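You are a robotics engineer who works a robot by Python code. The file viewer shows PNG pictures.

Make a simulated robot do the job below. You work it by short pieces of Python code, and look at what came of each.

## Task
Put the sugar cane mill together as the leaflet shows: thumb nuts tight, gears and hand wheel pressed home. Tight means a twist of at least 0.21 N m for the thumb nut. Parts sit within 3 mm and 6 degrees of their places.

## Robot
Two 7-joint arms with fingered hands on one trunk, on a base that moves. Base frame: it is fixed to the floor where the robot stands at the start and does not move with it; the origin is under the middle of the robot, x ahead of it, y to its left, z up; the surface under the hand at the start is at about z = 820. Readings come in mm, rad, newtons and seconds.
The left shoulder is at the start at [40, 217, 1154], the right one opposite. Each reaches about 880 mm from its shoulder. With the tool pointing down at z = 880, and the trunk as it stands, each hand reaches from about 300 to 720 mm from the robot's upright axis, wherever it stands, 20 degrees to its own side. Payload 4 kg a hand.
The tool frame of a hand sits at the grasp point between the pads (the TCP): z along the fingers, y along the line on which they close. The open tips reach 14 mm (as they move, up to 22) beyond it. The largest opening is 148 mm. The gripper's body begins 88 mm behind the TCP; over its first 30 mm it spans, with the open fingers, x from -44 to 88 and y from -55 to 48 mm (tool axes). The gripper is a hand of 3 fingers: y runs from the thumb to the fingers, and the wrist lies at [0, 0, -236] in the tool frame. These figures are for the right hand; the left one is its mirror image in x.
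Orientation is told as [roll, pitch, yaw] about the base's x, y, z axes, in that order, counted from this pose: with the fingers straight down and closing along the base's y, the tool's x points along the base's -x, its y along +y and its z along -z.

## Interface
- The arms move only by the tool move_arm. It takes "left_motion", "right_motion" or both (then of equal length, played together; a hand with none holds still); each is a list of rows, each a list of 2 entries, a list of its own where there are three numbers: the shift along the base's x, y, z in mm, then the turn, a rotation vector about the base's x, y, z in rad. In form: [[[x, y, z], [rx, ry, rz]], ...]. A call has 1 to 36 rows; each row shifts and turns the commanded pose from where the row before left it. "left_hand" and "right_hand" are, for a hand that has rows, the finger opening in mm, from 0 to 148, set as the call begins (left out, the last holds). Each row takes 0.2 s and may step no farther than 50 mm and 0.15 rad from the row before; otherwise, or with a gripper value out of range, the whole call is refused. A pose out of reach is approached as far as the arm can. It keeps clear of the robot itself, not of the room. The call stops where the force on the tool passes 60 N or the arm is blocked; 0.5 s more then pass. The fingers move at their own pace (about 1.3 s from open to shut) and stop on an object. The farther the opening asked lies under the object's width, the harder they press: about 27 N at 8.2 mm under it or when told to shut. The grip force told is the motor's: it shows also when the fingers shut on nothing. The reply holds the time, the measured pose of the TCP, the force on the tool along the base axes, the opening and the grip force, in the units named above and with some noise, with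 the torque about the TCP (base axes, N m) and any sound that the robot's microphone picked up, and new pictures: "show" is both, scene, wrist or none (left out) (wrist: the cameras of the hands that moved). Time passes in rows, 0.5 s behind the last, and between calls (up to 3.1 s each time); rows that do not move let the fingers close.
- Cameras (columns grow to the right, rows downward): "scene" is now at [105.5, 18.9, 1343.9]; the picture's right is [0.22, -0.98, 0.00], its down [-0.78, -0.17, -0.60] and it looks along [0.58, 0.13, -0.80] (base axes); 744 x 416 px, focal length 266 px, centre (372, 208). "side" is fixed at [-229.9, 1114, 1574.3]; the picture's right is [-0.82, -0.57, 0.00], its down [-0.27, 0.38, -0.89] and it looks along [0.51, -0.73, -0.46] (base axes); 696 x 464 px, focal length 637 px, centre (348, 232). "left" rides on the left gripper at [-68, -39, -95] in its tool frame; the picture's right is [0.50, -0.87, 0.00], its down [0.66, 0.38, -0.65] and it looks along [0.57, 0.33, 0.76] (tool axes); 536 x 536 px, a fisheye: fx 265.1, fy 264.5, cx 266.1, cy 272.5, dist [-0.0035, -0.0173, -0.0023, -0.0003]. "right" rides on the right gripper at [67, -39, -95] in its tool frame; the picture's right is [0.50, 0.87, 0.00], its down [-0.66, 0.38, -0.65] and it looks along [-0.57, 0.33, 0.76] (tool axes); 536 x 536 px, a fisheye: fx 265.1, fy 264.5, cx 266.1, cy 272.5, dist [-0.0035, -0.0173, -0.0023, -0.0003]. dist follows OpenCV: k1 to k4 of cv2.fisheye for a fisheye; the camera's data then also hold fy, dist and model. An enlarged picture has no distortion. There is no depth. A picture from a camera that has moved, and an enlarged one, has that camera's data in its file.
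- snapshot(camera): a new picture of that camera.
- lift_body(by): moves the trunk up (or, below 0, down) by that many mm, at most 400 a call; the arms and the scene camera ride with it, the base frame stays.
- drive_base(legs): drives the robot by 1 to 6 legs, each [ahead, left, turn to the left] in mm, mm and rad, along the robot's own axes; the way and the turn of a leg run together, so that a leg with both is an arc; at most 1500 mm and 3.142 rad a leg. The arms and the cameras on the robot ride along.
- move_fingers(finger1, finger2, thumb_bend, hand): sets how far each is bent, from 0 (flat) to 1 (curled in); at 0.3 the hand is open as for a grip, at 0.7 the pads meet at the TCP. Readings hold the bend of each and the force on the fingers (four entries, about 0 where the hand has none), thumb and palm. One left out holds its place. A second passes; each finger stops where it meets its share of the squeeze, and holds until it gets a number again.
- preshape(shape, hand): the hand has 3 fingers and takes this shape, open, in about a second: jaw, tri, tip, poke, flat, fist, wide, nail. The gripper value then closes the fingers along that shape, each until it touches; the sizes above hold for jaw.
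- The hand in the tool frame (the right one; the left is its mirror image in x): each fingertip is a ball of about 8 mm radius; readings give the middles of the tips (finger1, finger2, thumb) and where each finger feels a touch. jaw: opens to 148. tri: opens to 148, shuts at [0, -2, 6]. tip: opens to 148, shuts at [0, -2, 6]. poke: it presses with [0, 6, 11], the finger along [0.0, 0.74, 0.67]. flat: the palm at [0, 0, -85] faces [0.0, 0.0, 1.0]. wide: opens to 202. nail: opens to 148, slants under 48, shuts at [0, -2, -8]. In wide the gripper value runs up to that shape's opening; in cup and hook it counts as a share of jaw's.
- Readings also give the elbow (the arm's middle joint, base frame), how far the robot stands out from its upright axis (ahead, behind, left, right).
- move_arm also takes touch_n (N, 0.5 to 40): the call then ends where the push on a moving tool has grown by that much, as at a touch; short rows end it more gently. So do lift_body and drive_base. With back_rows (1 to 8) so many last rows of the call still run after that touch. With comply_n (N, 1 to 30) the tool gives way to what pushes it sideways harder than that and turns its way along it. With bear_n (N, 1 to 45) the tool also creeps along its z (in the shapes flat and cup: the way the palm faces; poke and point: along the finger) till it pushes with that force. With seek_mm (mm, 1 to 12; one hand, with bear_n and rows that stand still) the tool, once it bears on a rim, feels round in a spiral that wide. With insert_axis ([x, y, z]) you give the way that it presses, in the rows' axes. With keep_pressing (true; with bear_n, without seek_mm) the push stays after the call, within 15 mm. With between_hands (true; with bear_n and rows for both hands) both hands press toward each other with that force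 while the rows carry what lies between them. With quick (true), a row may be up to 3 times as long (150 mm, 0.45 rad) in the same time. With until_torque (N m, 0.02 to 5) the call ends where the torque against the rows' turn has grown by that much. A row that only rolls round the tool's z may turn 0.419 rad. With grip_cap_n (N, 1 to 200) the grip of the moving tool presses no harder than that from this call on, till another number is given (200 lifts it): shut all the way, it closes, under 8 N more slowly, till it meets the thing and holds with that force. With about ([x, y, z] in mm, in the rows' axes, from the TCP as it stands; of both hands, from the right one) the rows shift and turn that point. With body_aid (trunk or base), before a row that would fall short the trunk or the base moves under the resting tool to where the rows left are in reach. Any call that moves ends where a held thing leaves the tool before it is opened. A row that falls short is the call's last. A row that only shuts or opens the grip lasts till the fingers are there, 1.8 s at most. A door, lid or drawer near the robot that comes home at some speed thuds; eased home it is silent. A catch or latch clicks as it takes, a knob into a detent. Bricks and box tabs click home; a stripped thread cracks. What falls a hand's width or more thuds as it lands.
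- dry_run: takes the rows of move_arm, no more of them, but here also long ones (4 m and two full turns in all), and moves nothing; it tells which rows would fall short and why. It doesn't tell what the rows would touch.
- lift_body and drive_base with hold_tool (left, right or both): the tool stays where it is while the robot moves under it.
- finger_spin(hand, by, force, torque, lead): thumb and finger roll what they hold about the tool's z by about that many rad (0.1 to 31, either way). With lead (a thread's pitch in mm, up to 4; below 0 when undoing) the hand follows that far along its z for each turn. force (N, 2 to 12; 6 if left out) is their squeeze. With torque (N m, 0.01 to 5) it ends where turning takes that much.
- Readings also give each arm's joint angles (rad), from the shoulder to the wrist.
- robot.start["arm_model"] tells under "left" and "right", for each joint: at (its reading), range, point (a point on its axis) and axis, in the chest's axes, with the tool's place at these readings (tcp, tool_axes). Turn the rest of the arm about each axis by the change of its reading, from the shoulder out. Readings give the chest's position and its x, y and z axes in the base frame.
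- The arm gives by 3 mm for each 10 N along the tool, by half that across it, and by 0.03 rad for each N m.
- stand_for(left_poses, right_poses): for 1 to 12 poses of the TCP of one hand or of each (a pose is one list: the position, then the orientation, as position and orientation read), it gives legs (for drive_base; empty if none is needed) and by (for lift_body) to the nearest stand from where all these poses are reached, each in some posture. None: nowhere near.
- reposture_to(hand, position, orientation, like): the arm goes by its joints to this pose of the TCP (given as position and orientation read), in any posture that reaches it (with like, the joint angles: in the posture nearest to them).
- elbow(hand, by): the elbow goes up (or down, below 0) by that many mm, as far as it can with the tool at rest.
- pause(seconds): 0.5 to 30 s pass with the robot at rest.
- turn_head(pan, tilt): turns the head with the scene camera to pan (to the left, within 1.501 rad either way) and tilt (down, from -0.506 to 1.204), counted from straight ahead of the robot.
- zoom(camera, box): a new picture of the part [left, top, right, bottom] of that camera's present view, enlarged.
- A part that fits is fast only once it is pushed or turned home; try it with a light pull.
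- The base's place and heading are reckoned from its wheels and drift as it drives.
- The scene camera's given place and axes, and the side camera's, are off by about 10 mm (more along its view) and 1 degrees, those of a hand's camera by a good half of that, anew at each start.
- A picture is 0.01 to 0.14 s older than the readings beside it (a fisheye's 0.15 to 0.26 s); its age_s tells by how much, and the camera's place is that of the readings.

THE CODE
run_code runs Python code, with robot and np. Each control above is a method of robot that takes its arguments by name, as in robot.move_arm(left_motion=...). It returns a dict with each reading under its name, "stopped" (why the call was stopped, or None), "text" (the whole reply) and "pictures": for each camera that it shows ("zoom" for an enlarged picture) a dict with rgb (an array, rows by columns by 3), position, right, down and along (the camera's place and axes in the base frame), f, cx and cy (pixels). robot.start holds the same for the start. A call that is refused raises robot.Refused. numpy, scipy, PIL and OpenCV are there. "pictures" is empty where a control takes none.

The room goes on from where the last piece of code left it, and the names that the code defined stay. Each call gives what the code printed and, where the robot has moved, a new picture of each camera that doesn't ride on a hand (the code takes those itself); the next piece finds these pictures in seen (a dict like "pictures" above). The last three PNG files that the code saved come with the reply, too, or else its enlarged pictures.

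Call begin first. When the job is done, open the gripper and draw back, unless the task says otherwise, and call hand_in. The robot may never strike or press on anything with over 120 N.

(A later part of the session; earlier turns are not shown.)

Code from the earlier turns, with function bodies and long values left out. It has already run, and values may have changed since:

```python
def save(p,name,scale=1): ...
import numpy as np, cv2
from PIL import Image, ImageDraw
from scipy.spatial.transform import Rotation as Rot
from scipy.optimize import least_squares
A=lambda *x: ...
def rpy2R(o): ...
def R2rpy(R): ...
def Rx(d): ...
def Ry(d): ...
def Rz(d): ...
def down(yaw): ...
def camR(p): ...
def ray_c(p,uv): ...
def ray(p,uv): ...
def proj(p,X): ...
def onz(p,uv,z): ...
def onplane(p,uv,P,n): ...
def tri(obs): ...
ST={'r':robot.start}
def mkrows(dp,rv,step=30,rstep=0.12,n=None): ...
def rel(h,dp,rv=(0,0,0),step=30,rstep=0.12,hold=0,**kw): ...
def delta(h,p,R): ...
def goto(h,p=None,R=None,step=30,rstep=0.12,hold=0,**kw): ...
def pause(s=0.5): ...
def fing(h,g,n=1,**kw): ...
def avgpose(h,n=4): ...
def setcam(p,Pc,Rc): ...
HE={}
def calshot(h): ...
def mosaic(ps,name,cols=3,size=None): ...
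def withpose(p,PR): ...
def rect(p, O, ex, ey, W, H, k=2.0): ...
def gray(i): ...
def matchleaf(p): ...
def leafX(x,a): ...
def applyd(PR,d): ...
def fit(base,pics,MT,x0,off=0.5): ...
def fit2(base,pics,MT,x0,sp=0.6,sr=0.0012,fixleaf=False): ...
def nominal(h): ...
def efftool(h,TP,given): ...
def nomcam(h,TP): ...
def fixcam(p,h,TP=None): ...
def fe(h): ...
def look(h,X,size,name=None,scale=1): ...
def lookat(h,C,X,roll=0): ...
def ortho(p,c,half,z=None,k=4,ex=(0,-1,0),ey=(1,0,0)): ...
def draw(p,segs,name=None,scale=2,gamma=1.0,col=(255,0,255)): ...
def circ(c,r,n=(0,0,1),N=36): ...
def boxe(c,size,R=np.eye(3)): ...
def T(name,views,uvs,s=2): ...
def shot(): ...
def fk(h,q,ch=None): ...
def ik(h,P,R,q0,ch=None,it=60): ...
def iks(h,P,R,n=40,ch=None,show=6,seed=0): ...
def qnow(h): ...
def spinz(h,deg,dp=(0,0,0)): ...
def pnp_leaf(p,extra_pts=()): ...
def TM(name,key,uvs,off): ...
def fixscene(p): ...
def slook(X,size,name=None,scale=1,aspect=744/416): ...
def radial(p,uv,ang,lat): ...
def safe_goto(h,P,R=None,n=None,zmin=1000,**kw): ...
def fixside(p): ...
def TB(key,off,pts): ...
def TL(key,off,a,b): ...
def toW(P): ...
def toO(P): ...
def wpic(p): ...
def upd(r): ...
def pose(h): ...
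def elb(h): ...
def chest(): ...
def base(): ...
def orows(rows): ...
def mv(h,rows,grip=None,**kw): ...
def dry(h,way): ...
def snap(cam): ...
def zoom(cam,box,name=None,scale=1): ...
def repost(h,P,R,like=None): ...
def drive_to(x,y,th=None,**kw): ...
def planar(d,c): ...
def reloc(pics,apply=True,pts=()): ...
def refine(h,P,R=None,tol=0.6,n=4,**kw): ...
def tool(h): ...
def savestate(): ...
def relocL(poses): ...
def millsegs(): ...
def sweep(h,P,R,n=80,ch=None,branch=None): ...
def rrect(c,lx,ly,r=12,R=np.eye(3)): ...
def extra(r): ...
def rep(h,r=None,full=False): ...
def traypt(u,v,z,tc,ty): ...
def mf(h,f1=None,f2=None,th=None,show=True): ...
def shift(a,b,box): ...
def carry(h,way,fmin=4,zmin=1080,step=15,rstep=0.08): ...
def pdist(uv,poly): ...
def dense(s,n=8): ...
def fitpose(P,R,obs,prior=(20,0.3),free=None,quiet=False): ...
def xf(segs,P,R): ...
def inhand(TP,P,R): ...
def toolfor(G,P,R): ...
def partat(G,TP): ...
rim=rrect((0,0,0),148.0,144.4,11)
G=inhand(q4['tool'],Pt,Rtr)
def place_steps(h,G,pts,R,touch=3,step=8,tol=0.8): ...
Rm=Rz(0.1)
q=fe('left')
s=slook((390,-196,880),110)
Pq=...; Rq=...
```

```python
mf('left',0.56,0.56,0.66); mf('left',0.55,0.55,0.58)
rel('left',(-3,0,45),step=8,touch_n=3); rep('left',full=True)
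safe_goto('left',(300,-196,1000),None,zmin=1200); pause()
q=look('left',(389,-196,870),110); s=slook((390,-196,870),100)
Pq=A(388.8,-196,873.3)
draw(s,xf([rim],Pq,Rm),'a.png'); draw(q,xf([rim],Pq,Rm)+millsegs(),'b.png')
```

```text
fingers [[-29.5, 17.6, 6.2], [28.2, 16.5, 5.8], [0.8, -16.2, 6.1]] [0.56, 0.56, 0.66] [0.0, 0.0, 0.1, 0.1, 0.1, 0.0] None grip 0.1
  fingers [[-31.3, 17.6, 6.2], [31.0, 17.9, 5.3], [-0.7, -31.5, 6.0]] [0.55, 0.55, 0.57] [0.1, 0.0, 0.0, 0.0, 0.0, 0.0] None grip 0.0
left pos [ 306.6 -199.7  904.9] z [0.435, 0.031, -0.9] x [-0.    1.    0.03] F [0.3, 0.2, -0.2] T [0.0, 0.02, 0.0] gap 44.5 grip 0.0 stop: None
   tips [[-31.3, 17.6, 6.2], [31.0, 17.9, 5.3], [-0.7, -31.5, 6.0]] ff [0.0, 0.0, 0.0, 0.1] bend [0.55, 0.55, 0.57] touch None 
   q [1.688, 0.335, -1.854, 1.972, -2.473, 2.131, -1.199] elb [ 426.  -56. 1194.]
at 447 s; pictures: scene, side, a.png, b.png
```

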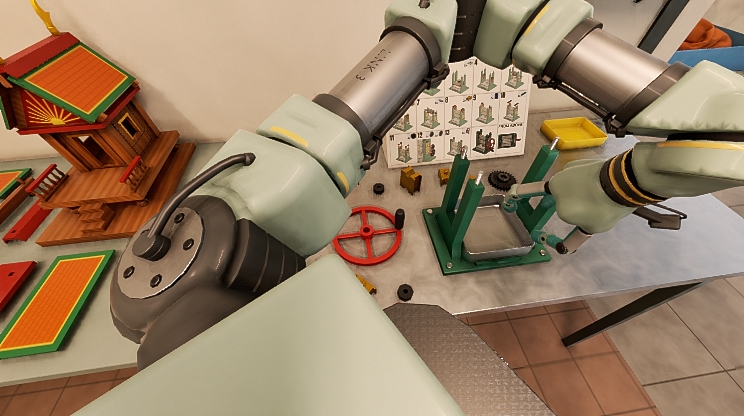

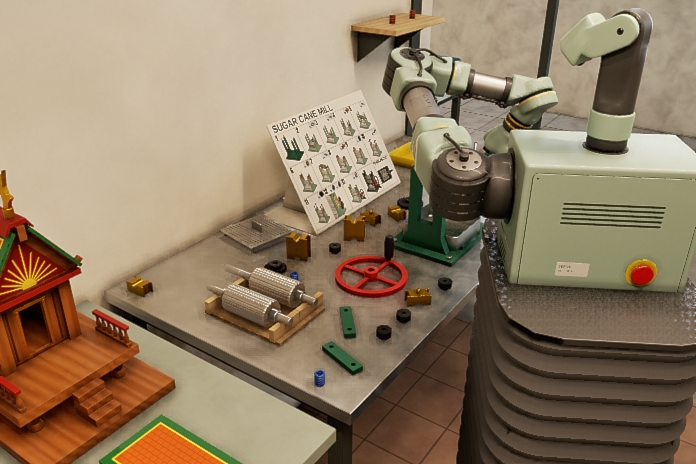

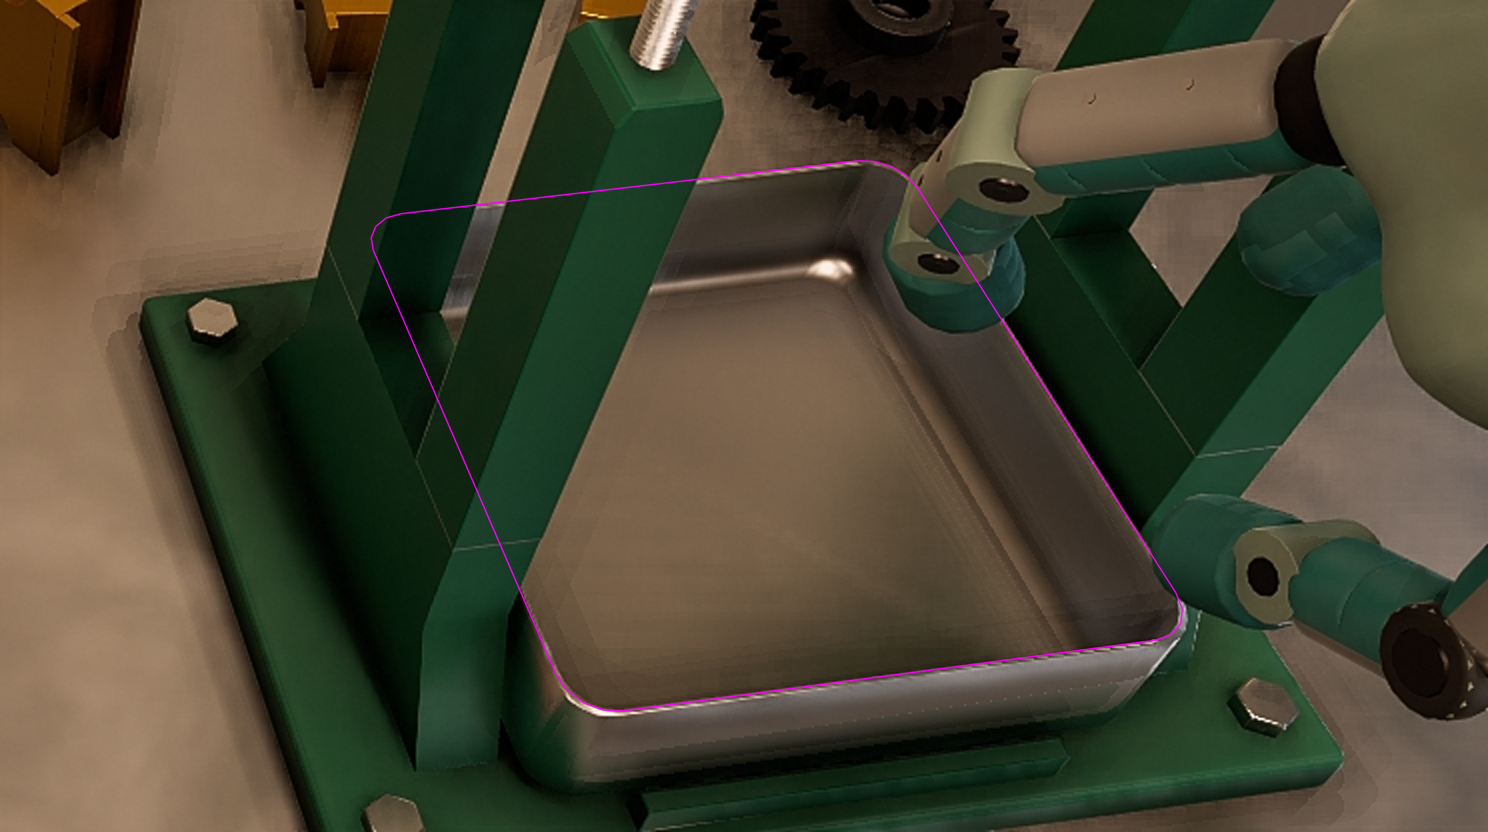

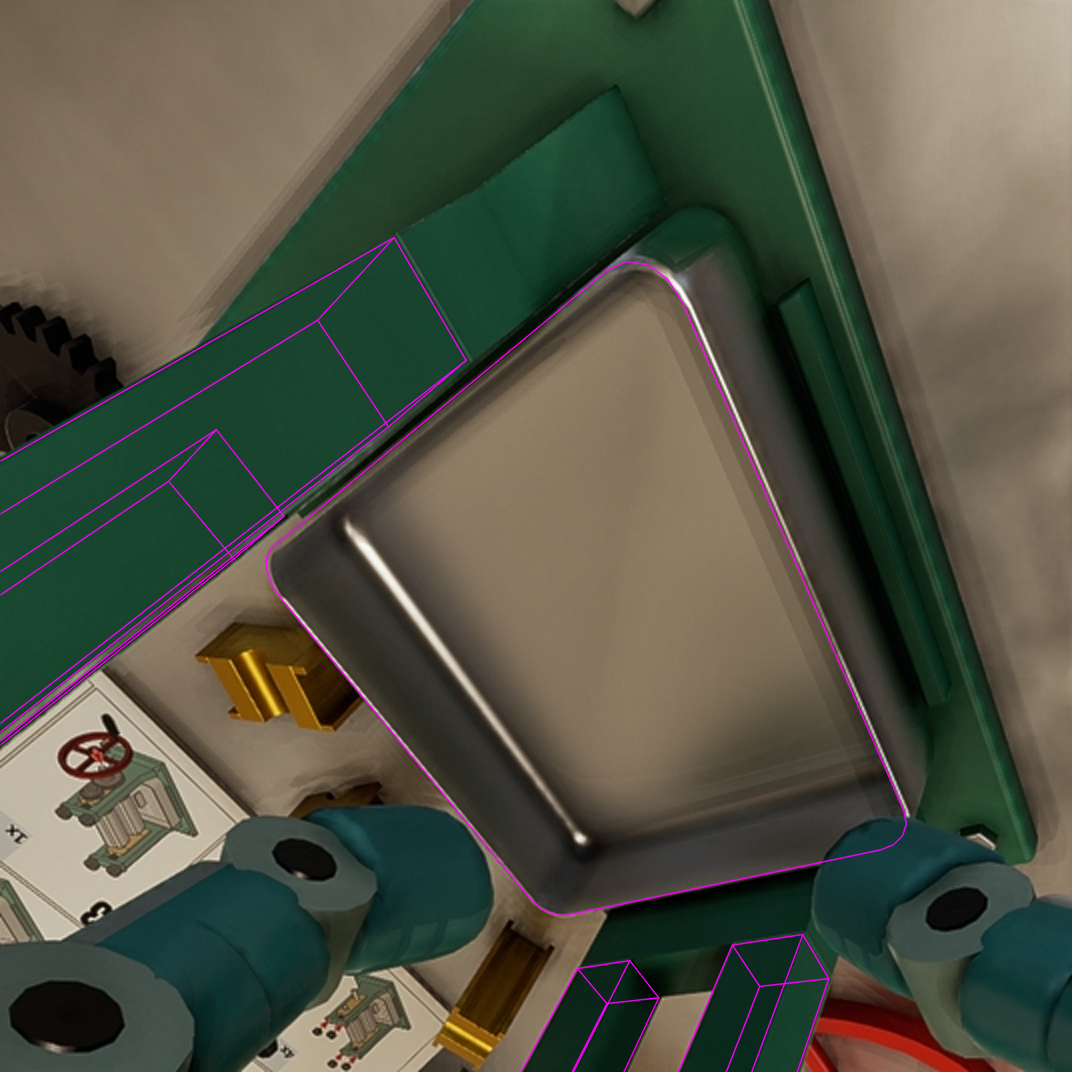

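```python
lib8=r'''
OBS={}
def segd(X,a,b):
    d=b-a; t=np.clip((X-a)@d/(d@d),0,1); return np.linalg.norm(X-(a+t[:,None]*d),axis=1)
def obstacles():
    o={}
    o['mill']=np.array([(388.8+sx*x,-196+sy*y,z) for sx in(-1,1) for sy in(-1,1) for (x,y,z0,z1) in[(32.7,84.7,1034,1062)]+[(a,b,900,1034) for a in(20.5,44.7) for b in(75.2,94.2)] for z in np.linspace(z0,z1,10)])
    o['leaf']=np.array([(648+150*t,-18-425*s,822+265*t) for t in np.linspace(0,1,12) for s in np.linspace(0,1,16)])
    o['house']=np.array([(x,y,z) for x in np.linspace(600,880,8) for y,z in[(545,1030),(560,900),(620,1150),(680,1250)]])
    o['wall']=np.array([(876,y,z) for y in np.arange(-700,600,30) for z in np.arange(830,1400,30)])
    o['table']=np.array([(x,y,z) for x in np.arange(220,880,25) for y in np.arange(-900,460,25) for z in(822,)])
    o.update(OBS); return o
OB=obstacles()
def armclear(h,q,ch=None,skip=()):
    P,R,pts,ax=fk(h,q,ch); t=HE[h][0]
    caps={'upper':(pts[1],pts[3],62),'fore':(pts[3],pts[5],50),'wrist':(pts[5],P-R[:,2]*190,52),'palm':(P-R[:,2]*135,P-R[:,2]*136,50),'cam':(P+R@(t*A(1.05,1.05,1.08)),P+R@(t*A(0.6,0.6,1.15)),17)}
    out=[]
    for k,X in OB.items():
        if k in skip: continue
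        for n,(a,b,r) in caps.items(): out.append((round(float(segd(X,a,b).min()-r)),n,k))
    return sorted(out)[:3]
def predict(h,way,q=None):
    """rough forecast of the posture along a path (least joint motion)"""
    q=qnow(h) if q is None else q; P0,Ra=pose(h)
    for P,R in way:
        rv=Rot.from_matrix(R@Ra.T).as_rotvec(); n=int(max(2,np.linalg.norm(A(P)-P0)/25,np.linalg.norm(rv)/0.1)); worst=[]
        for i in range(1,n+1):
            q,e=ik(h,P0+(A(P)-P0)*i/n,Rot.from_rotvec(rv*i/n).as_matrix()@Ra,q,it=15); worst.append(armclear(h,q)[0])
        print('   ->',A(P).round(0),'q',q,'elb',fk(h,q)[2][3].round(0),'err %.3f'%e,min(worst)); P0,Ra=A(P),R
    return q
'''
open('lib8.py','w').write(lib8); exec(lib8)
print(armclear('left',qnow('left')))
way=[((300,-196,1110),Ry(-10)@down(-60)),((480,-60,1110),down(20)),((640,110,1010),down(108.6)),((768,72,930),down(108.6))]
predict('left',way); d=dry('left',way+[((771,71,860),down(108.6))])
if 'every row' in d['text']:
    for P,R in way: safe_goto('left',P,R,zmin=1120); print(armclear('left',qnow('left')))
    fing('left',110); pause(); rep('left',full=True)
    q=look('left',(771,71,845),95); Image.fromarray(ortho(q,(771,71,841),95,k=5)).save('a.png'); 
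    s=slook((771,71,845),70,'b.png',2); save(q,'c.png',2)
```

```text
[(106, 'palm', 'mill'), (112, 'cam', 'mill'), (134, 'fore', 'mill')]
   -> [ 300. -196. 1110.] q [ 1.95  0.48 -1.49  1.82 -2.18  2.36 -1.09] elb [ 448.    2. 1289.] err 0.000 (108, 'palm', 'mill')
   -> [ 480.  -60. 1110.] q [ 1.9   1.07 -1.41  1.82 -2.32  2.57 -0.38] elb [ 529.  191. 1233.] err 0.000 (133, 'palm', 'mill')
   -> [ 640.  110. 1010.] q [ 1.56  1.52 -1.29  1.64 -2.41  2.33  0.63] elb [ 508.  345. 1171.] err 0.000 (150, 'palm', 'mill')
   -> [768.  72. 930.] q [ 1.46  1.19 -1.35  0.84 -2.34  2.    0.35] elb [ 535.  226. 1151.] err 0.000 (42, 'palm', 'leaf')
dry: every row is in reach
[(153, 'cam', 'mill'), (169, 'palm', 'mill'), (196, 'upper', 'mill')]
[(152, 'palm', 'mill'), (177, 'cam', 'mill'), (201, 'wrist', 'mill')]
[(165, 'palm', 'leaf'), (187, 'wrist', 'leaf'), (187, 'wrist', 'wall')]
[(41, 'palm', 'leaf'), (49, 'wrist', 'leaf'), (57, 'wrist', 'wall')]
left pos [768.5  67.5 931.8] z [-0.002, 0.002, -1.0] x [ 0.32 -0.95 -0.  ] F [-0.6, 0.29, 0.14] T [-0.01, 0.02, 0.01] gap 109.7 grip 0.1 stop: None
   tips [[-53.6, 31.2, 6.3], [53.9, 30.8, 6.3], [-0.3, -61.9, 6.6]] ff [0.1, 0.0, 0.1, 0.0] bend [0.41, 0.4, 0.41] touch None 
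   q [1.546, 1.197, -1.45, 0.864, -2.306, 2.005, 0.375] elb [ 538.  230. 1153.]
at 466 s; pictures: scene, side, a.png, b.png, c.png
```

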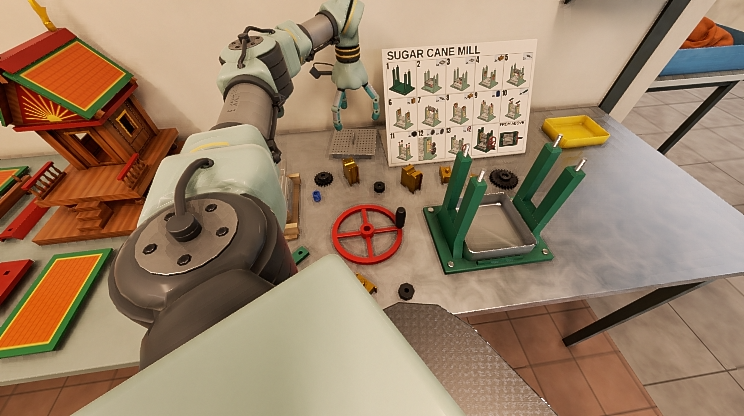

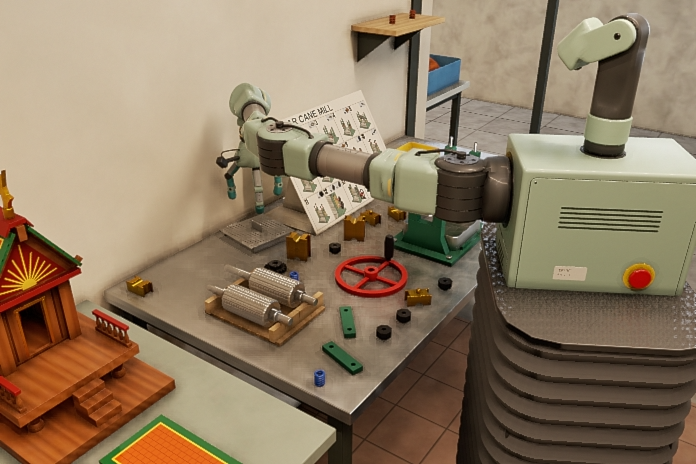

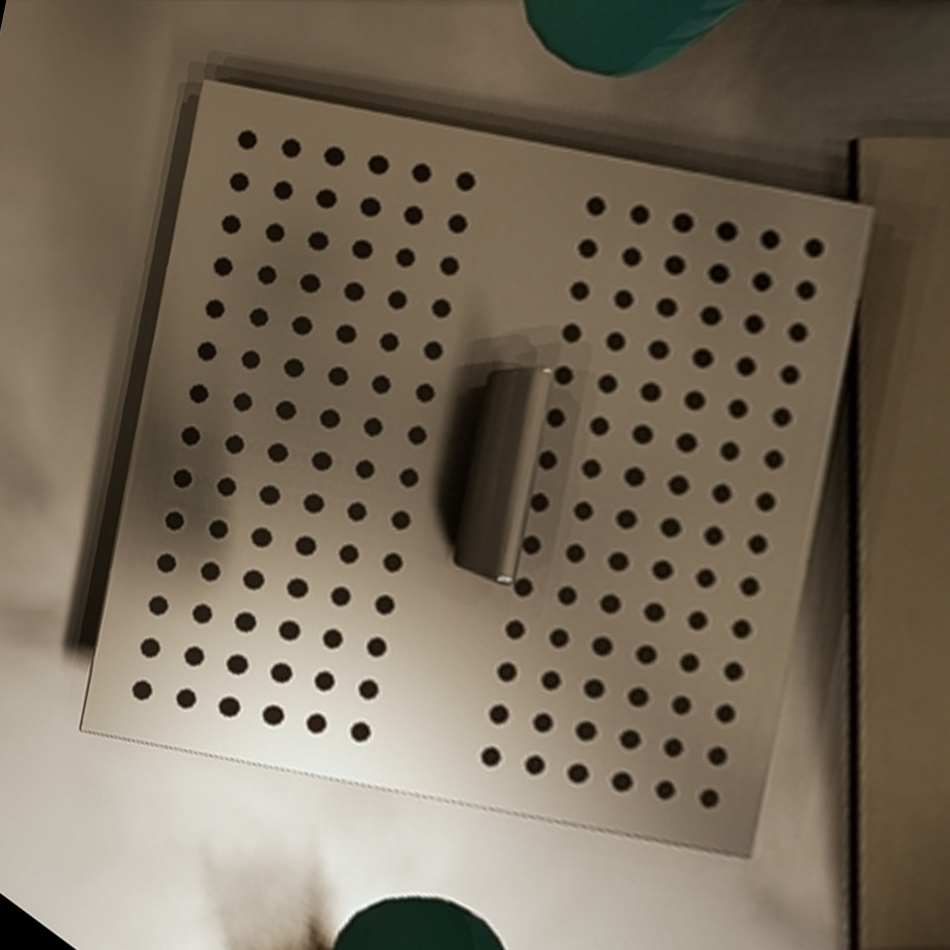

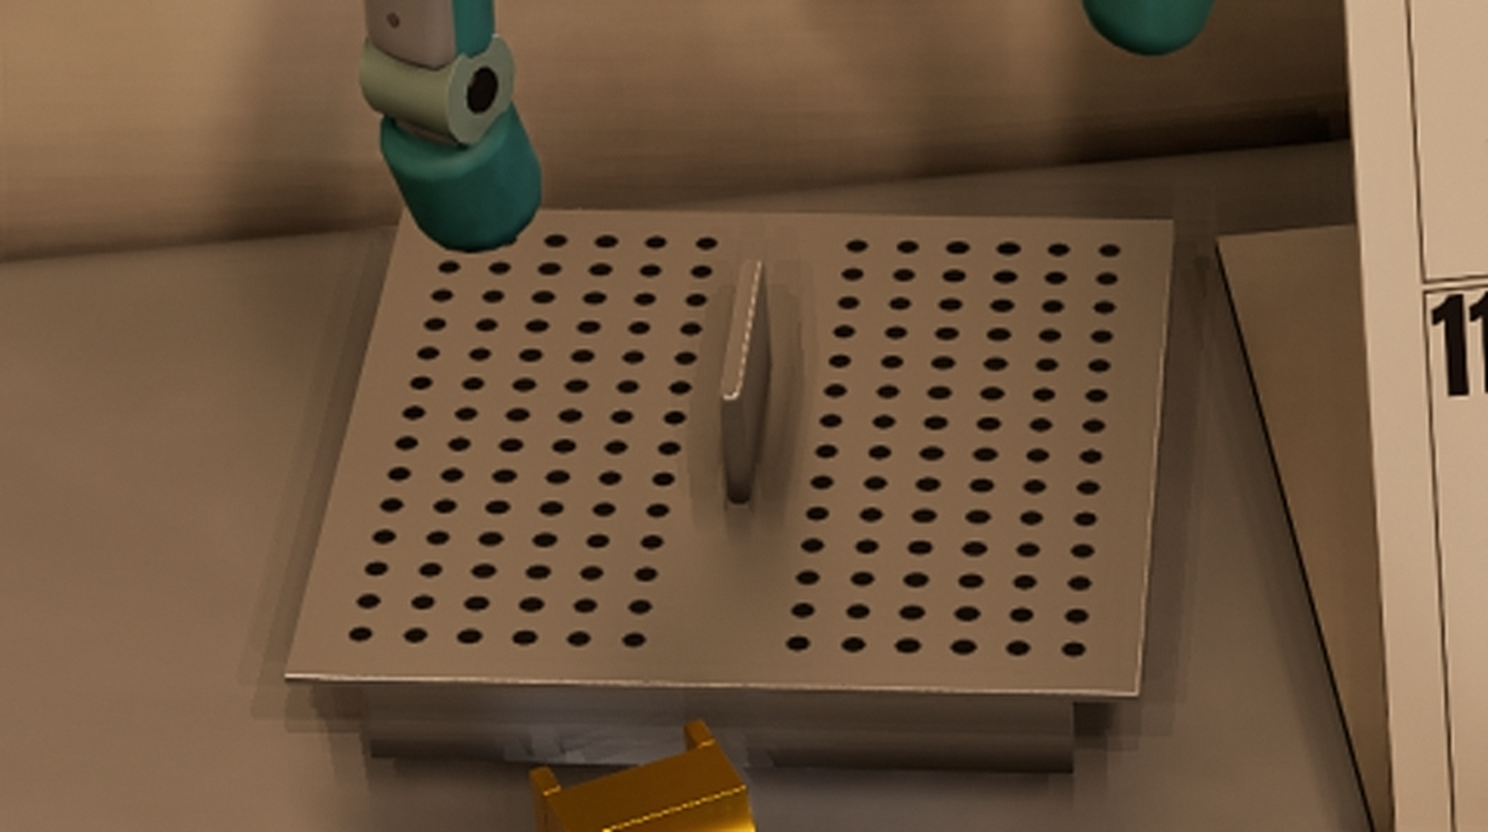

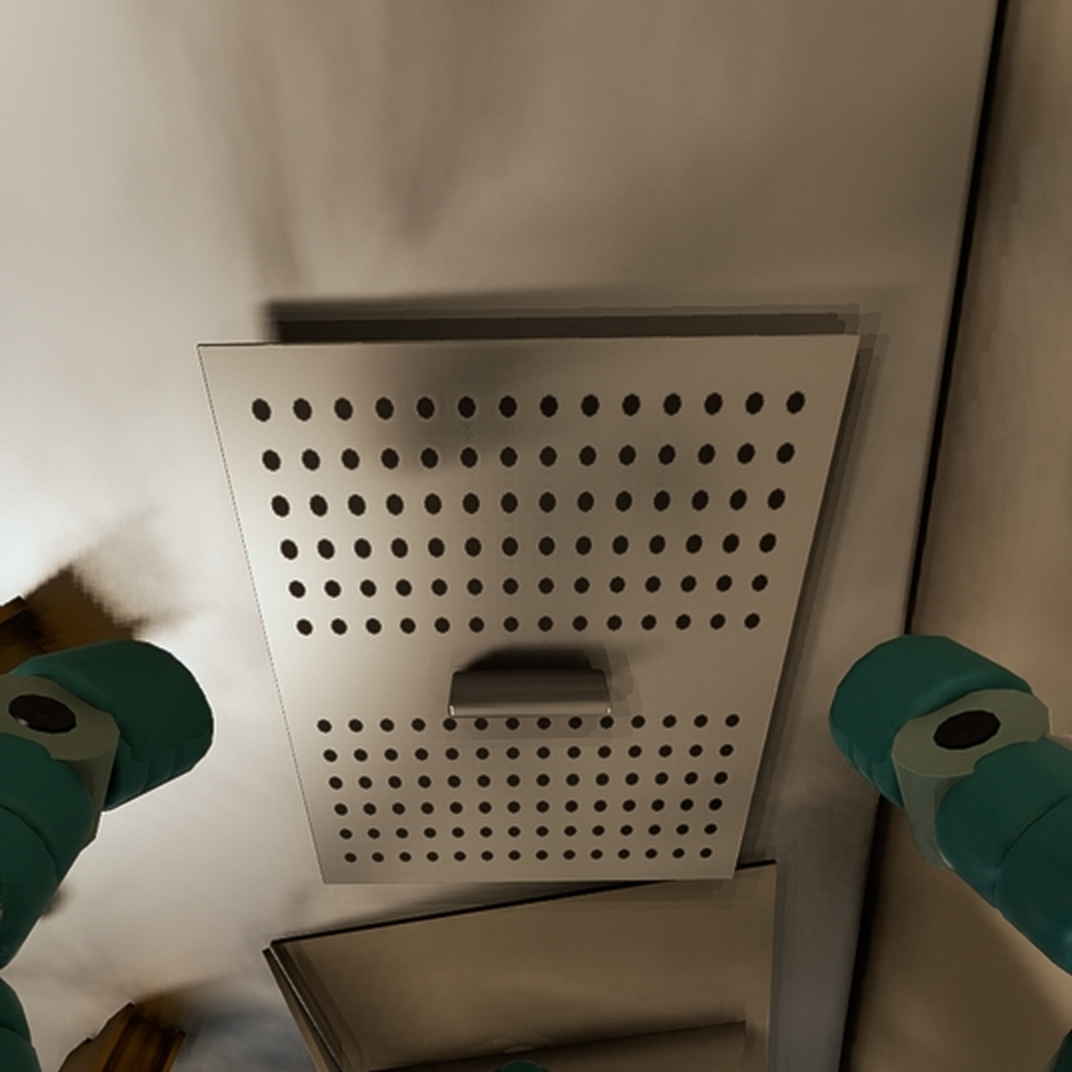

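```python
sc_=A(772.2,70.6,841); sy=-10.8
Rg=down(120+sy); Pg=sc_+Rz(sy)@A(0,4.0,17.5)
mf('left',0.66,0.58,0.66)
refine('left',Pg+A(0,0,25),Rg,tol=1.0)
r=goto('left',Pg,Rg,step=5,touch_n=3); rep('left',full=True)
mf('left',f2=0.75); pause(); rep('left',full=True)
rel('left',(0,0,20),step=4); pause(1); rep('left',full=True)
q=fe('left'); s=slook((771,71,865),80)
save(q,'a.png',2); save(s,'b.png',2)
```

```text
fingers [[-16.0, 9.3, 6.3], [27.9, 16.4, 6.0], [0.0, -14.8, 5.3]] [0.64, 0.57, 0.66] [0.0, 0.0, 0.0, 0.1, 0.0, 0.0] None grip 0.0
   refine 3 [0.   0.2  0.53] [-0.18  0.22  0.08]
left pos [772.5  74.  859.1] z [-0.001, 0.005, -1.0] x [ 0.33 -0.94 -0.  ] F [-0.3, 0.2, -0.2] T [-0.06, -0.03, -0.02] gap 12.0 grip 0.0 stop: None
   tips [[-14.7, 7.8, 6.1], [27.9, 16.4, 6.0], [0.0, -14.8, 5.3]] ff [0.0, 0.1, 0.0, 0.0] bend [0.66, 0.57, 0.66] touch None 
   q [1.337, 1.178, -1.382, 0.813, -2.18, 1.799, 0.454] elb [ 534.  225. 1121.]
  fingers [[-15.0, 5.5, 7.8], [6.3, 2.5, 2.9], [0.2, -16.6, 5.3]] [0.65, 0.71, 0.65] [3.5, 7.6, 0.1, 0.0, 4.0, 0.1] [[-10.2, 10.4, 6.7], [1.3, 0.1, 3.5], [5.1, -14.3, 6.2]] grip 7.8
left pos [772.7  74.3 859.4] z [-0.002, 0.005, -1.0] x [ 0.33 -0.94 -0.  ] F [0.77, -0.26, 0.01] T [0.02, 0.05, -0.04] gap 12.3 grip 9.8 stop: None
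   tips [[-13.6, 8.2, 6.9], [5.3, 4.5, 3.9], [0.1, -14.8, 5.7]] ff [5.5, 9.5, 4.5, 0.1] bend [0.65, 0.71, 0.67] touch [[-8.9, 10.3, 7.0], [2.1, 1.1, 4.4], [5.2, -12.1, 5.9]] 
   q [1.337, 1.178, -1.382, 0.812, -2.18, 1.799, 0.45] elb [ 534.  225. 1121.]
left pos [772.   74.5 878.1] z [-0.001, 0.003, -1.0] x [ 0.33 -0.94 -0.  ] F [-0.03, -0.21, -1.63] T [-0.01, 0.0, -0.01] gap 12.3 grip 9.7 stop: None
   tips [[-14.7, 8.8, 7.3], [5.3, 4.5, 3.9], [0.1, -14.8, 5.7]] ff [4.7, 9.6, 5.1, 0.1] bend [0.65, 0.71, 0.67] touch [[-8.3, 11.8, 7.1], [1.6, 1.9, 3.7], [5.7, -11.3, 6.4]] 
   q [1.395, 1.189, -1.4, 0.831, -2.213, 1.857, 0.435] elb [ 536.  230. 1131.]
at 479 s; pictures: scene, side, a.png, b.png
```

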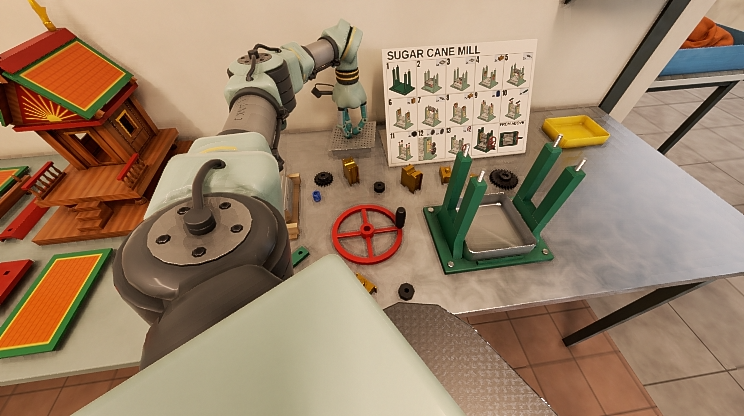

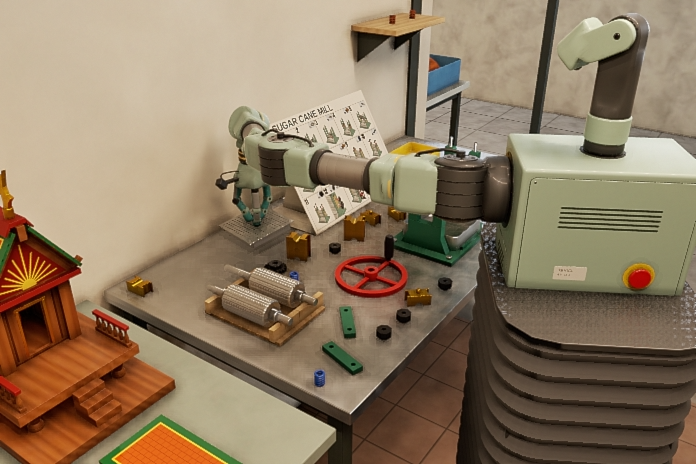

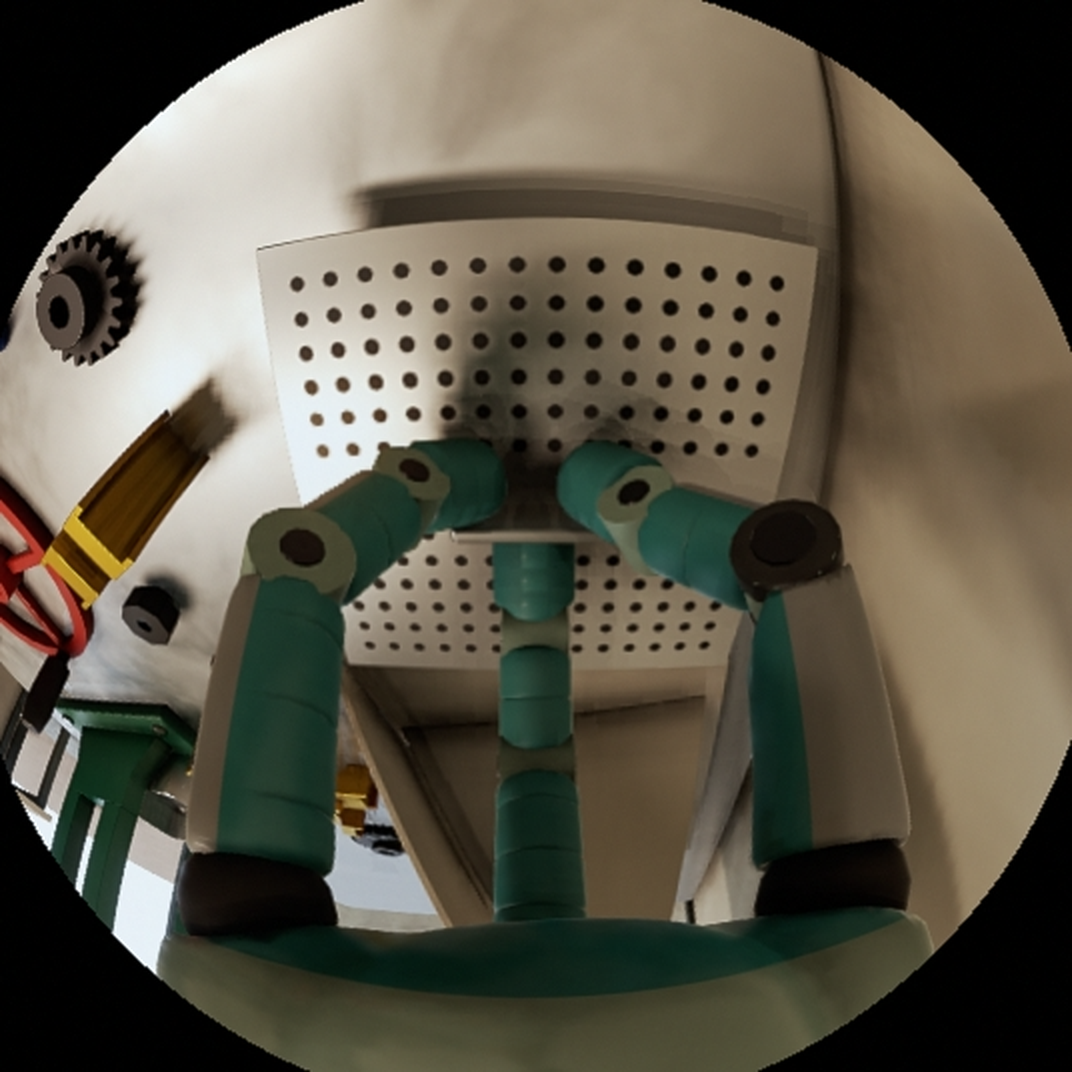

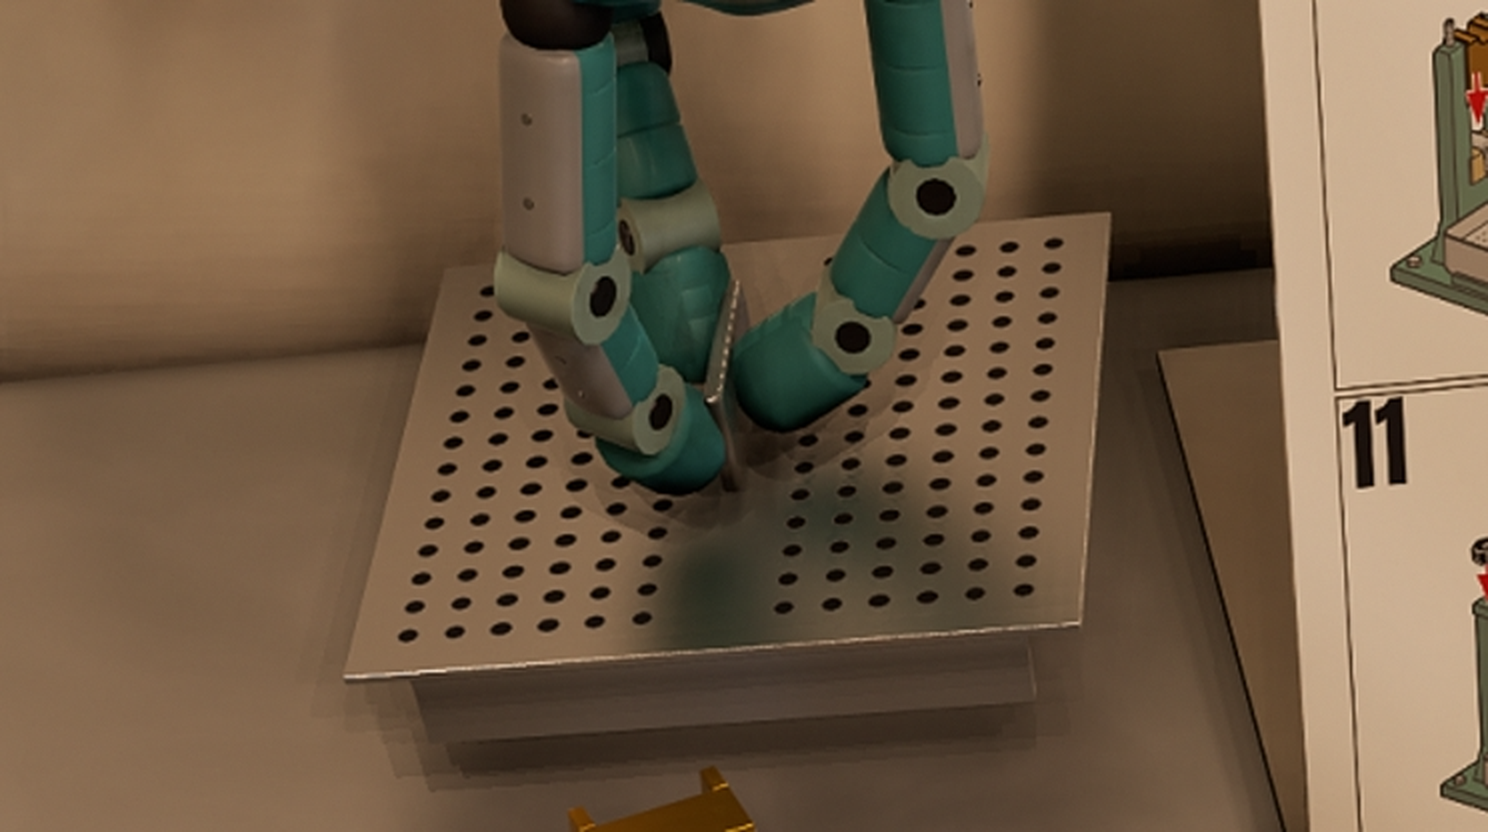

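```python
hx,hy,hi=56.1,57.7,13.1
obs=[(q,2,m+(0,),uv) for m,uv in [((-hx,hy),(297,284)),((hx,hy),(777,284)),((-hx,hi),(323,451)),((hx,hi),(751,451)),((-hx,-hy),(369,646)),((hx,-hy),(704,646))]]
obs2=[(s,2,m+(0,),uv) for m,uv in [((-hx,hy),(407,636)),((-hx,-hy),(1023,590)),((hx,-hy),(1053,243)),((-hx,hi),(641,618))]]
Ps,Rs_=fitpose((772,72,861),Rz(sy),obs); fitpose((772,72,861),Rz(sy),obs+obs2)
G=inhand(q['tool'],Ps,Rs_); print(G)
Rdest=Rz(-90+0.1)
Pt_,Rt_=toolfor(G,(388.8,-196,1100),Rdest); print(Pt_,Rt_[:,2])
way=[((765,85,950),pose('left')[1]),((640,110,1020),pose('left')[1]),((520,0,1115),Rz(30)@Rt_),(Pt_,Rt_)]
predict('left',way+[toolfor(G,(388.8,-196,856),Rdest)]); d=dry('left',way+[toolfor(G,(388.8,-196,856),Rdest)])
if 'every row' in d['text']:
    ok=carry('left',way,zmin=1120); pause(); q5=fe('left')
    holes=[A(x,y,0) for x in(-hx,hx) for y in(-hy,-hi,hi,hy)]; plate=boxe((0,0,0),(132.1,136.7,0))[:1]
    draw(q5,xf(holes+plate,*partat(G,q5['tool']))+millsegs(),'a.png')
```

```text
fit [771.79  72.33 860.47] rot [ -6.58   0.08 -10.76] rms 0.09 max 0.14 sd [0.2  0.18 0.26] [0.29 0.41 0.16]
fit [771.82  72.04 860.52] rot [ -6.56   0.01 -10.69] rms 0.27 max 0.67 sd [0.13 0.11 0.17] [0.17 0.18 0.1 ]
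(array([ 1.21,  0.58, 18.49]), array([[ 0.5 , -0.86, -0.11],
       [-0.87, -0.5 , -0.05],
       [-0.01,  0.12, -0.99]]))
[ 387.96 -196.12 1118.51] [ 0.12  0.01 -0.99]
   -> [765.  85. 950.] q [ 1.59  1.23 -1.47  0.9  -2.34  2.06  0.35] elb [ 537.  243. 1159.] err 0.000 (48, 'palm', 'leaf')
   -> [ 640.  110. 1020.] q [ 1.77  1.5  -1.44  1.63 -2.47  2.43  0.58] elb [ 513.  342. 1167.] err 0.000 (72, 'palm', 'leaf')
   -> [ 520.    0. 1115.] q [ 2.08  1.16 -1.57  1.85 -2.55  2.79  0.01] elb [ 528.  237. 1236.] err 0.000 (172, 'palm', 'leaf')
   -> [ 388. -196. 1119.] q [ 1.87  0.59 -1.38  1.63 -2.46  2.61 -0.  ] elb [ 479.   34. 1253.] err 0.000 (139, 'palm', 'mill')
   -> [ 388. -196.  875.] q [ 1.28  0.64 -1.29  1.81 -2.69  2.26  0.29] elb [ 491.   45. 1071.] err 0.000 (-15, 'fore', 'mill')
dry: every row is in reach
  at [765.  83. 952.] ff [4.7, 9.6, 5.1] Fz -1.9 elb [ 534.  249. 1158.]
  at [ 640.  111. 1018.] ff [4.7, 9.6, 5.1] Fz -1.5 elb [ 510.  344. 1164.]
  at [ 522.   -2. 1111.] ff [4.7, 9.6, 5.0] Fz -1.1 elb [ 522.  247. 1258.]
  at [ 388. -199. 1118.] ff [4.6, 9.6, 5.1] Fz -1.7 elb [ 473.   50. 1289.]
at 494 s; pictures: scene, side, a.png
```

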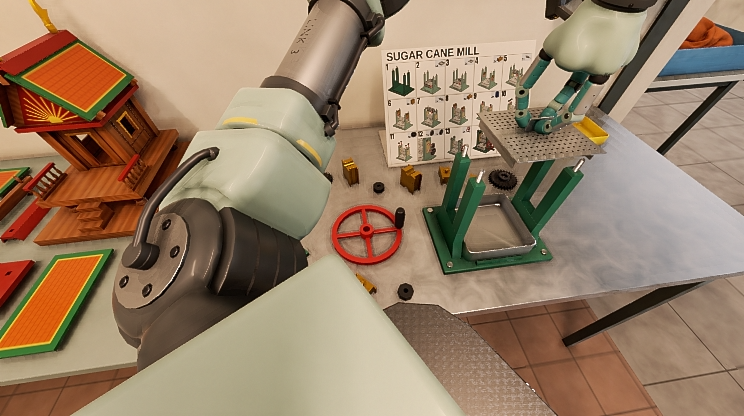

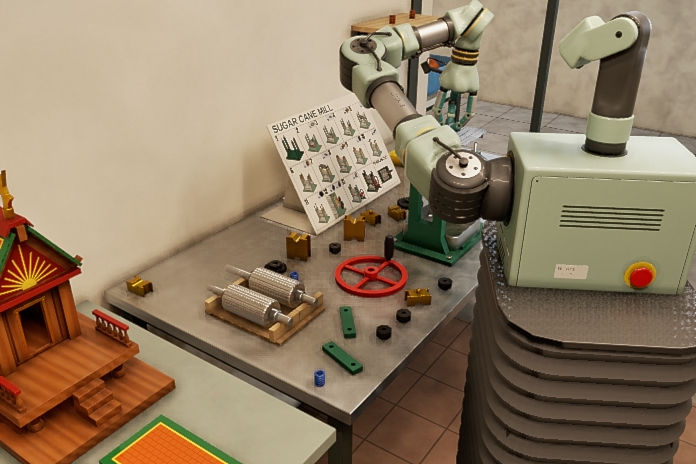

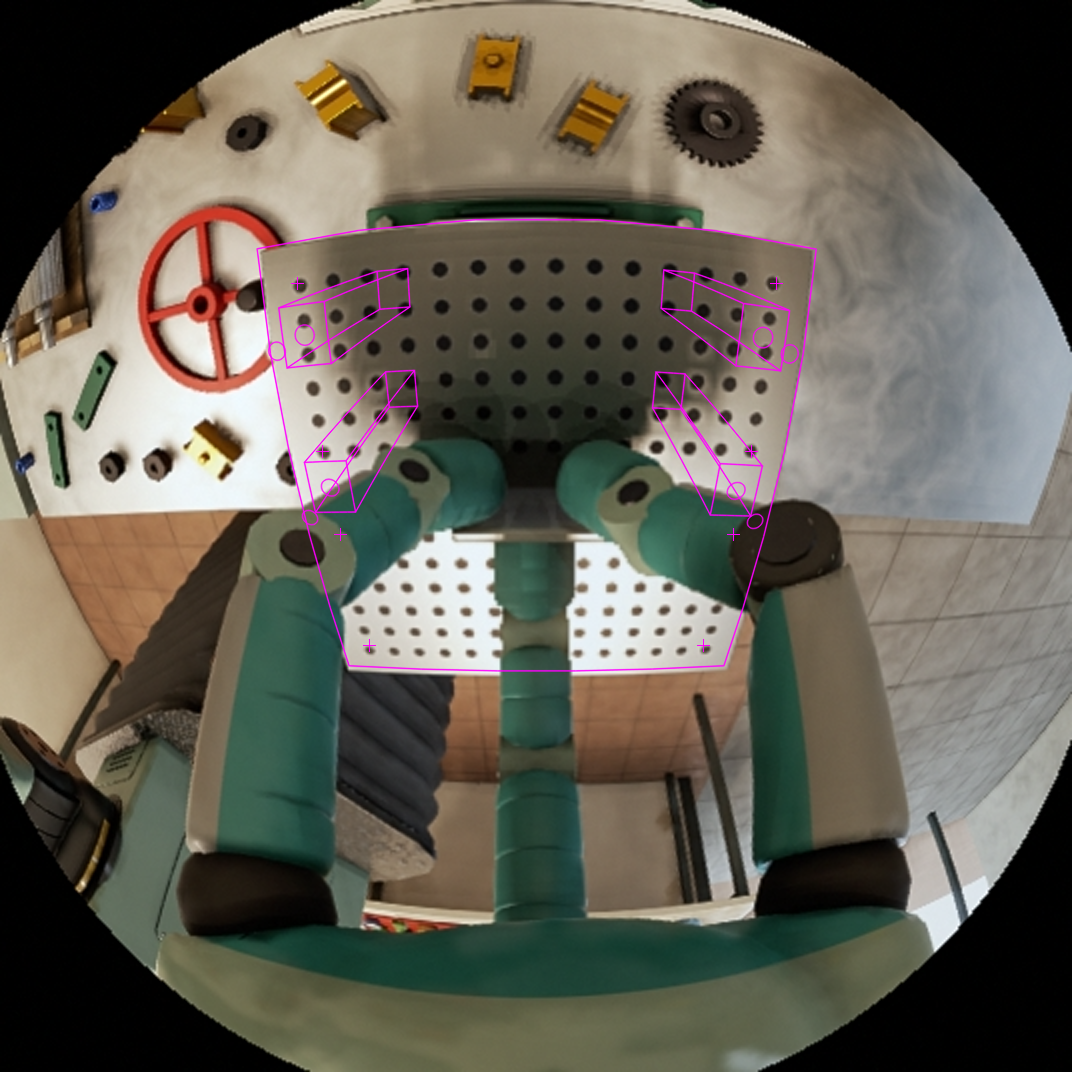

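```python
HOL=np.array([(x,s_*y,0) for x in np.linspace(-hx,hx,14) for y in np.linspace(hi,hy,6) for s_ in(-1,1)])
def fitsieve(p,P,R,quiet=False):
    g=cv2.GaussianBlur(gray(p['rgb']).astype(np.float32),(0,0),0.7); bg=cv2.medianBlur(gray(p['rgb']),15).astype(np.float32)
    m=((g<0.68*bg)&(bg>45)).astype(np.uint8); n,lab,st,cen=cv2.connectedComponentsWithStats(m)
    ok=(st[:,4]>=5)&(st[:,4]<140)&(st[:,2]<16)&(st[:,3]<16)&(st[:,4]>0.55*st[:,2]*st[:,3]); cen=cen[ok]+0.5
    x=np.zeros(6)
    for th in(5,3,1.5):
        f=lambda x:proj(p,HOL@(Rot.from_rotvec(x[3:]).as_matrix()@R).T+P+x[:3])
        D_=np.linalg.norm(f(x)[:,None]-cen[None],axis=2); j=D_.argmin(1); u=D_.min(1)<th
        s=least_squares(lambda x:(f(x)[u]-cen[j[u]]).ravel(),x,loss='soft_l1',f_scale=0.4,x_scale=[1,1,1,.01,.01,.01]); x=s.x
    P2,R2=P+x[:3],Rot.from_rotvec(x[3:]).as_matrix()@R
    if not quiet: print('  sieve',P2,np.degrees(Rot.from_matrix(R2@Rdest.T).as_rotvec()),'n',u.sum(),'rms',np.sqrt((s.fun**2).mean()).round(2))
    return P2,R2
def regrip_est():
    global G
    pause(); q=fe('left'); G=inhand(q['tool'],*fitsieve(q,*partat(G,q['tool']))); return q
def keep_elbow(h,z):
    e=elb(h)[2]
    if e<z-10: upd(robot.elbow(hand=h,by=float(z-e)))
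    print('   elbow',elb(h).round(0),armclear(h,qnow(h)),'q',qnow(h))
regrip_est(); keep_elbow('left',1330)
for z,ez in [(1050,1310),(1000,1290),(950,1260),(915,1240)]:
    if not place_steps('left',G,[(388.8,-196,z)],Rdest): break
    keep_elbow('left',ez); q=regrip_est()
predict('left',[toolfor(G,(388.8,-196,856),Rdest)])
```

```text
sieve [ 388.75 -197.94 1099.06] [0.31 1.73 0.51] n 122 rms 0.24
   elbow [ 460.   63. 1331.] [(160, 'palm', 'mill'), (173, 'cam', 'mill'), (208, 'wrist', 'mill')] q [ 2.18  0.58 -1.87  1.64 -1.86  2.05  0.29]
  part [ 389.59 -194.77 1053.14] [-0.25 -0.32 -0.02] F [-0.08, 0.47, -1.72] T [-0.03, 0.0, 0.03] None
   elbow [ 473.   59. 1307.] [(117, 'palm', 'mill'), (132, 'cam', 'mill'), (164, 'wrist', 'mill')] q [ 2.1   0.61 -1.87  1.75 -1.92  1.97  0.42]
  sieve [ 389.57 -194.77 1053.11] [-0.22 -0.14 -0.03] n 120 rms 0.22
  part [ 391.34 -196.31  998.35] [-0.22 -0.19 -0.03] F [-0.03, -0.02, -1.66] T [0.0, -0.01, 0.01] None
   elbow [ 475.   52. 1297.] [(74, 'palm', 'mill'), (92, 'cam', 'mill'), (116, 'wrist', 'mill')] q [ 2.07  0.61 -1.98  1.81 -1.88  1.77  0.55]
  sieve [ 391.17 -196.4   998.41] [-0.17 -0.16 -0.04] n 118 rms 0.2
  part [ 386.09 -195.7   950.98] [-0.07  0.48 -0.02] F [0.7, -0.2, -1.37] T [0.03, 0.0, -0.02] None
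   elbow [ 484.   44. 1267.] [(44, 'palm', 'mill'), (68, 'cam', 'mill'), (76, 'wrist', 'mill')] q [ 1.97  0.62 -1.99  1.85 -1.93  1.7   0.64]
  sieve [ 386.13 -195.82  951.11] [-0.06  0.57 -0.02] n 120 rms 0.2
  part [ 388.98 -195.34  913.42] [-0.01 -0.05 -0.  ] F [0.22, -0.38, -1.51] T [-0.01, 0.01, 0.01] None
   elbow [ 487.   41. 1246.] [(31, 'palm', 'mill'), (51, 'wrist', 'mill'), (57, 'cam', 'mill')] q [ 1.9   0.62 -2.    1.86 -1.99  1.64  0.69]
  sieve [ 389.06 -195.35  913.53] [-0.01  0.04  0.01] n 118 rms 0.2
   -> [ 388. -196.  875.] q [ 1.78  0.6  -2.03  1.83 -2.07  1.55  0.76] elb [ 486.   25. 1207.] err 0.000 (24, 'palm', 'mill')
at 512 s; pictures: scene, side
```

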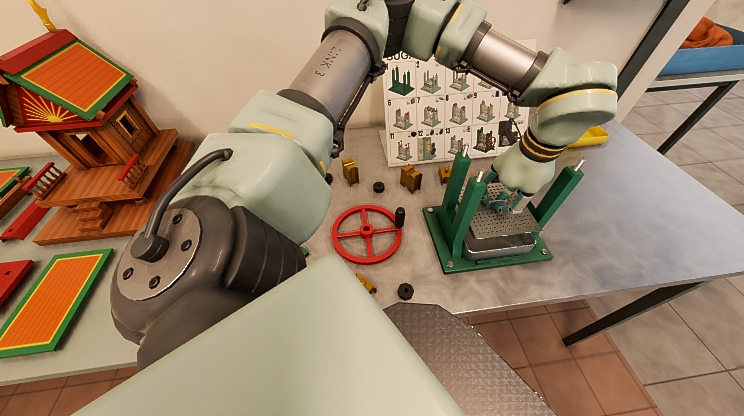

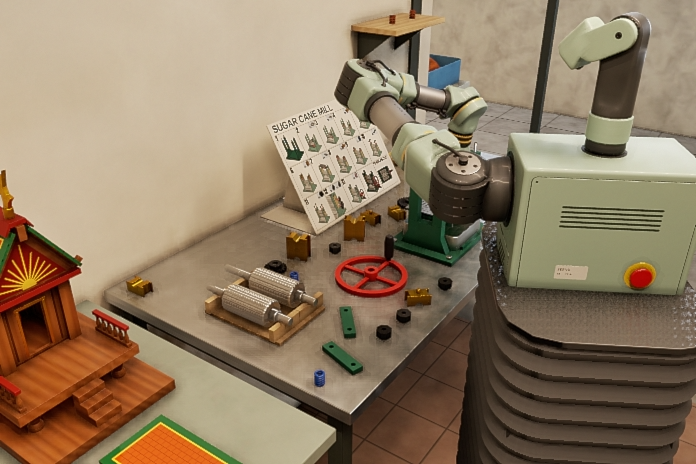

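```python
def creep(h,G,P,R,axis=(0,0,-1),dz=1.3,n=8,gain=0.5,cond=None,touch=3):
    ax=A(axis)
    for i in range(n):
        Pq,Rq=partat(G,tool(h)); e=A(P)-Pq; e-=ax*(e@ax)
        r=rel(h,gain*e+ax*dz,touch_n=touch,step=2); pause(0.7)
        Pq,Rq=partat(G,tool(h)); Fm=A(ST['r'][h+'_mean force']); print('  creep',Pq,Fm,ST['r'][h+'_torque'],r['stopped'])
        if r['stopped'] or (cond and cond(Fm)): return True
    return False
ok=place_steps('left',G,[(388.6,-196,z) for z in (895,880,878)],Rdest,touch=2,step=4)
keep_elbow('left',1230); q=regrip_est()
if ok: ok=place_steps('left',G,[(388.6,-196,z) for z in (876.5,870,863,859)],Rdest,touch=2,step=2)
if ok: creep('left',G,(388.6,-196,856),Rdest,cond=lambda F:F[2]>-0.5)
q=regrip_est(); s=slook((390,-196,870),100,'a.png',2); save(q,'b.png',2)
```

```text
part [ 388.63 -196.37  895.31] [-0.02  0.01 -0.03] F [0.25, -0.17, -1.42] T [-0.02, 0.02, -0.05] None
  part [ 389.26 -197.9   881.94] [-0.05  0.05  0.02] F [0.33, 0.42, -1.75] T [0.02, -0.01, -0.03] None
  part [ 387.77 -195.08  877.25] [-0.01  0.06 -0.06] F [0.0, 0.26, -1.74] T [0.01, -0.02, -0.04] None
   elbow [ 491.   31. 1220.] [(24, 'palm', 'mill'), (35, 'wrist', 'mill'), (47, 'fore', 'mill')] q [ 1.82  0.61 -2.02  1.86 -2.04  1.59  0.75]
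  sieve [ 387.81 -195.09  877.35] [-0.03  0.12 -0.05] n 117 rms 0.18
  part [ 389.07 -195.32  875.41] [ 0.42 -0.52 -0.08] F [-0.41, 0.14, -1.77] T [-0.03, -0.03, 0.0] None
  part [ 387.56 -196.54  871.05] [ 0.17  0.1  -0.03] F [-0.19, -0.28, -1.73] T [0.04, -0.03, -0.02] None
  part [ 388.96 -194.61  862.47] [-0.26  0.24 -0.04] F [0.16, -0.25, -1.38] T [-0.01, 0.02, -0.02] None
  part [ 388.55 -197.    858.51] [-0.3   0.18 -0.04] F [0.13, -0.07, -1.42] T [0.02, 0.0, -0.01] None
  creep [ 388.33 -197.29  858.3 ] [ 0.42 -0.53  1.39] [0.01, -0.03, 0.0] None
  sieve [ 388.39 -197.36  858.69] [ 0.01  0.13 -0.03] n 117 rms 0.19
at 528 s; pictures: scene, side, a.png, b.png
```

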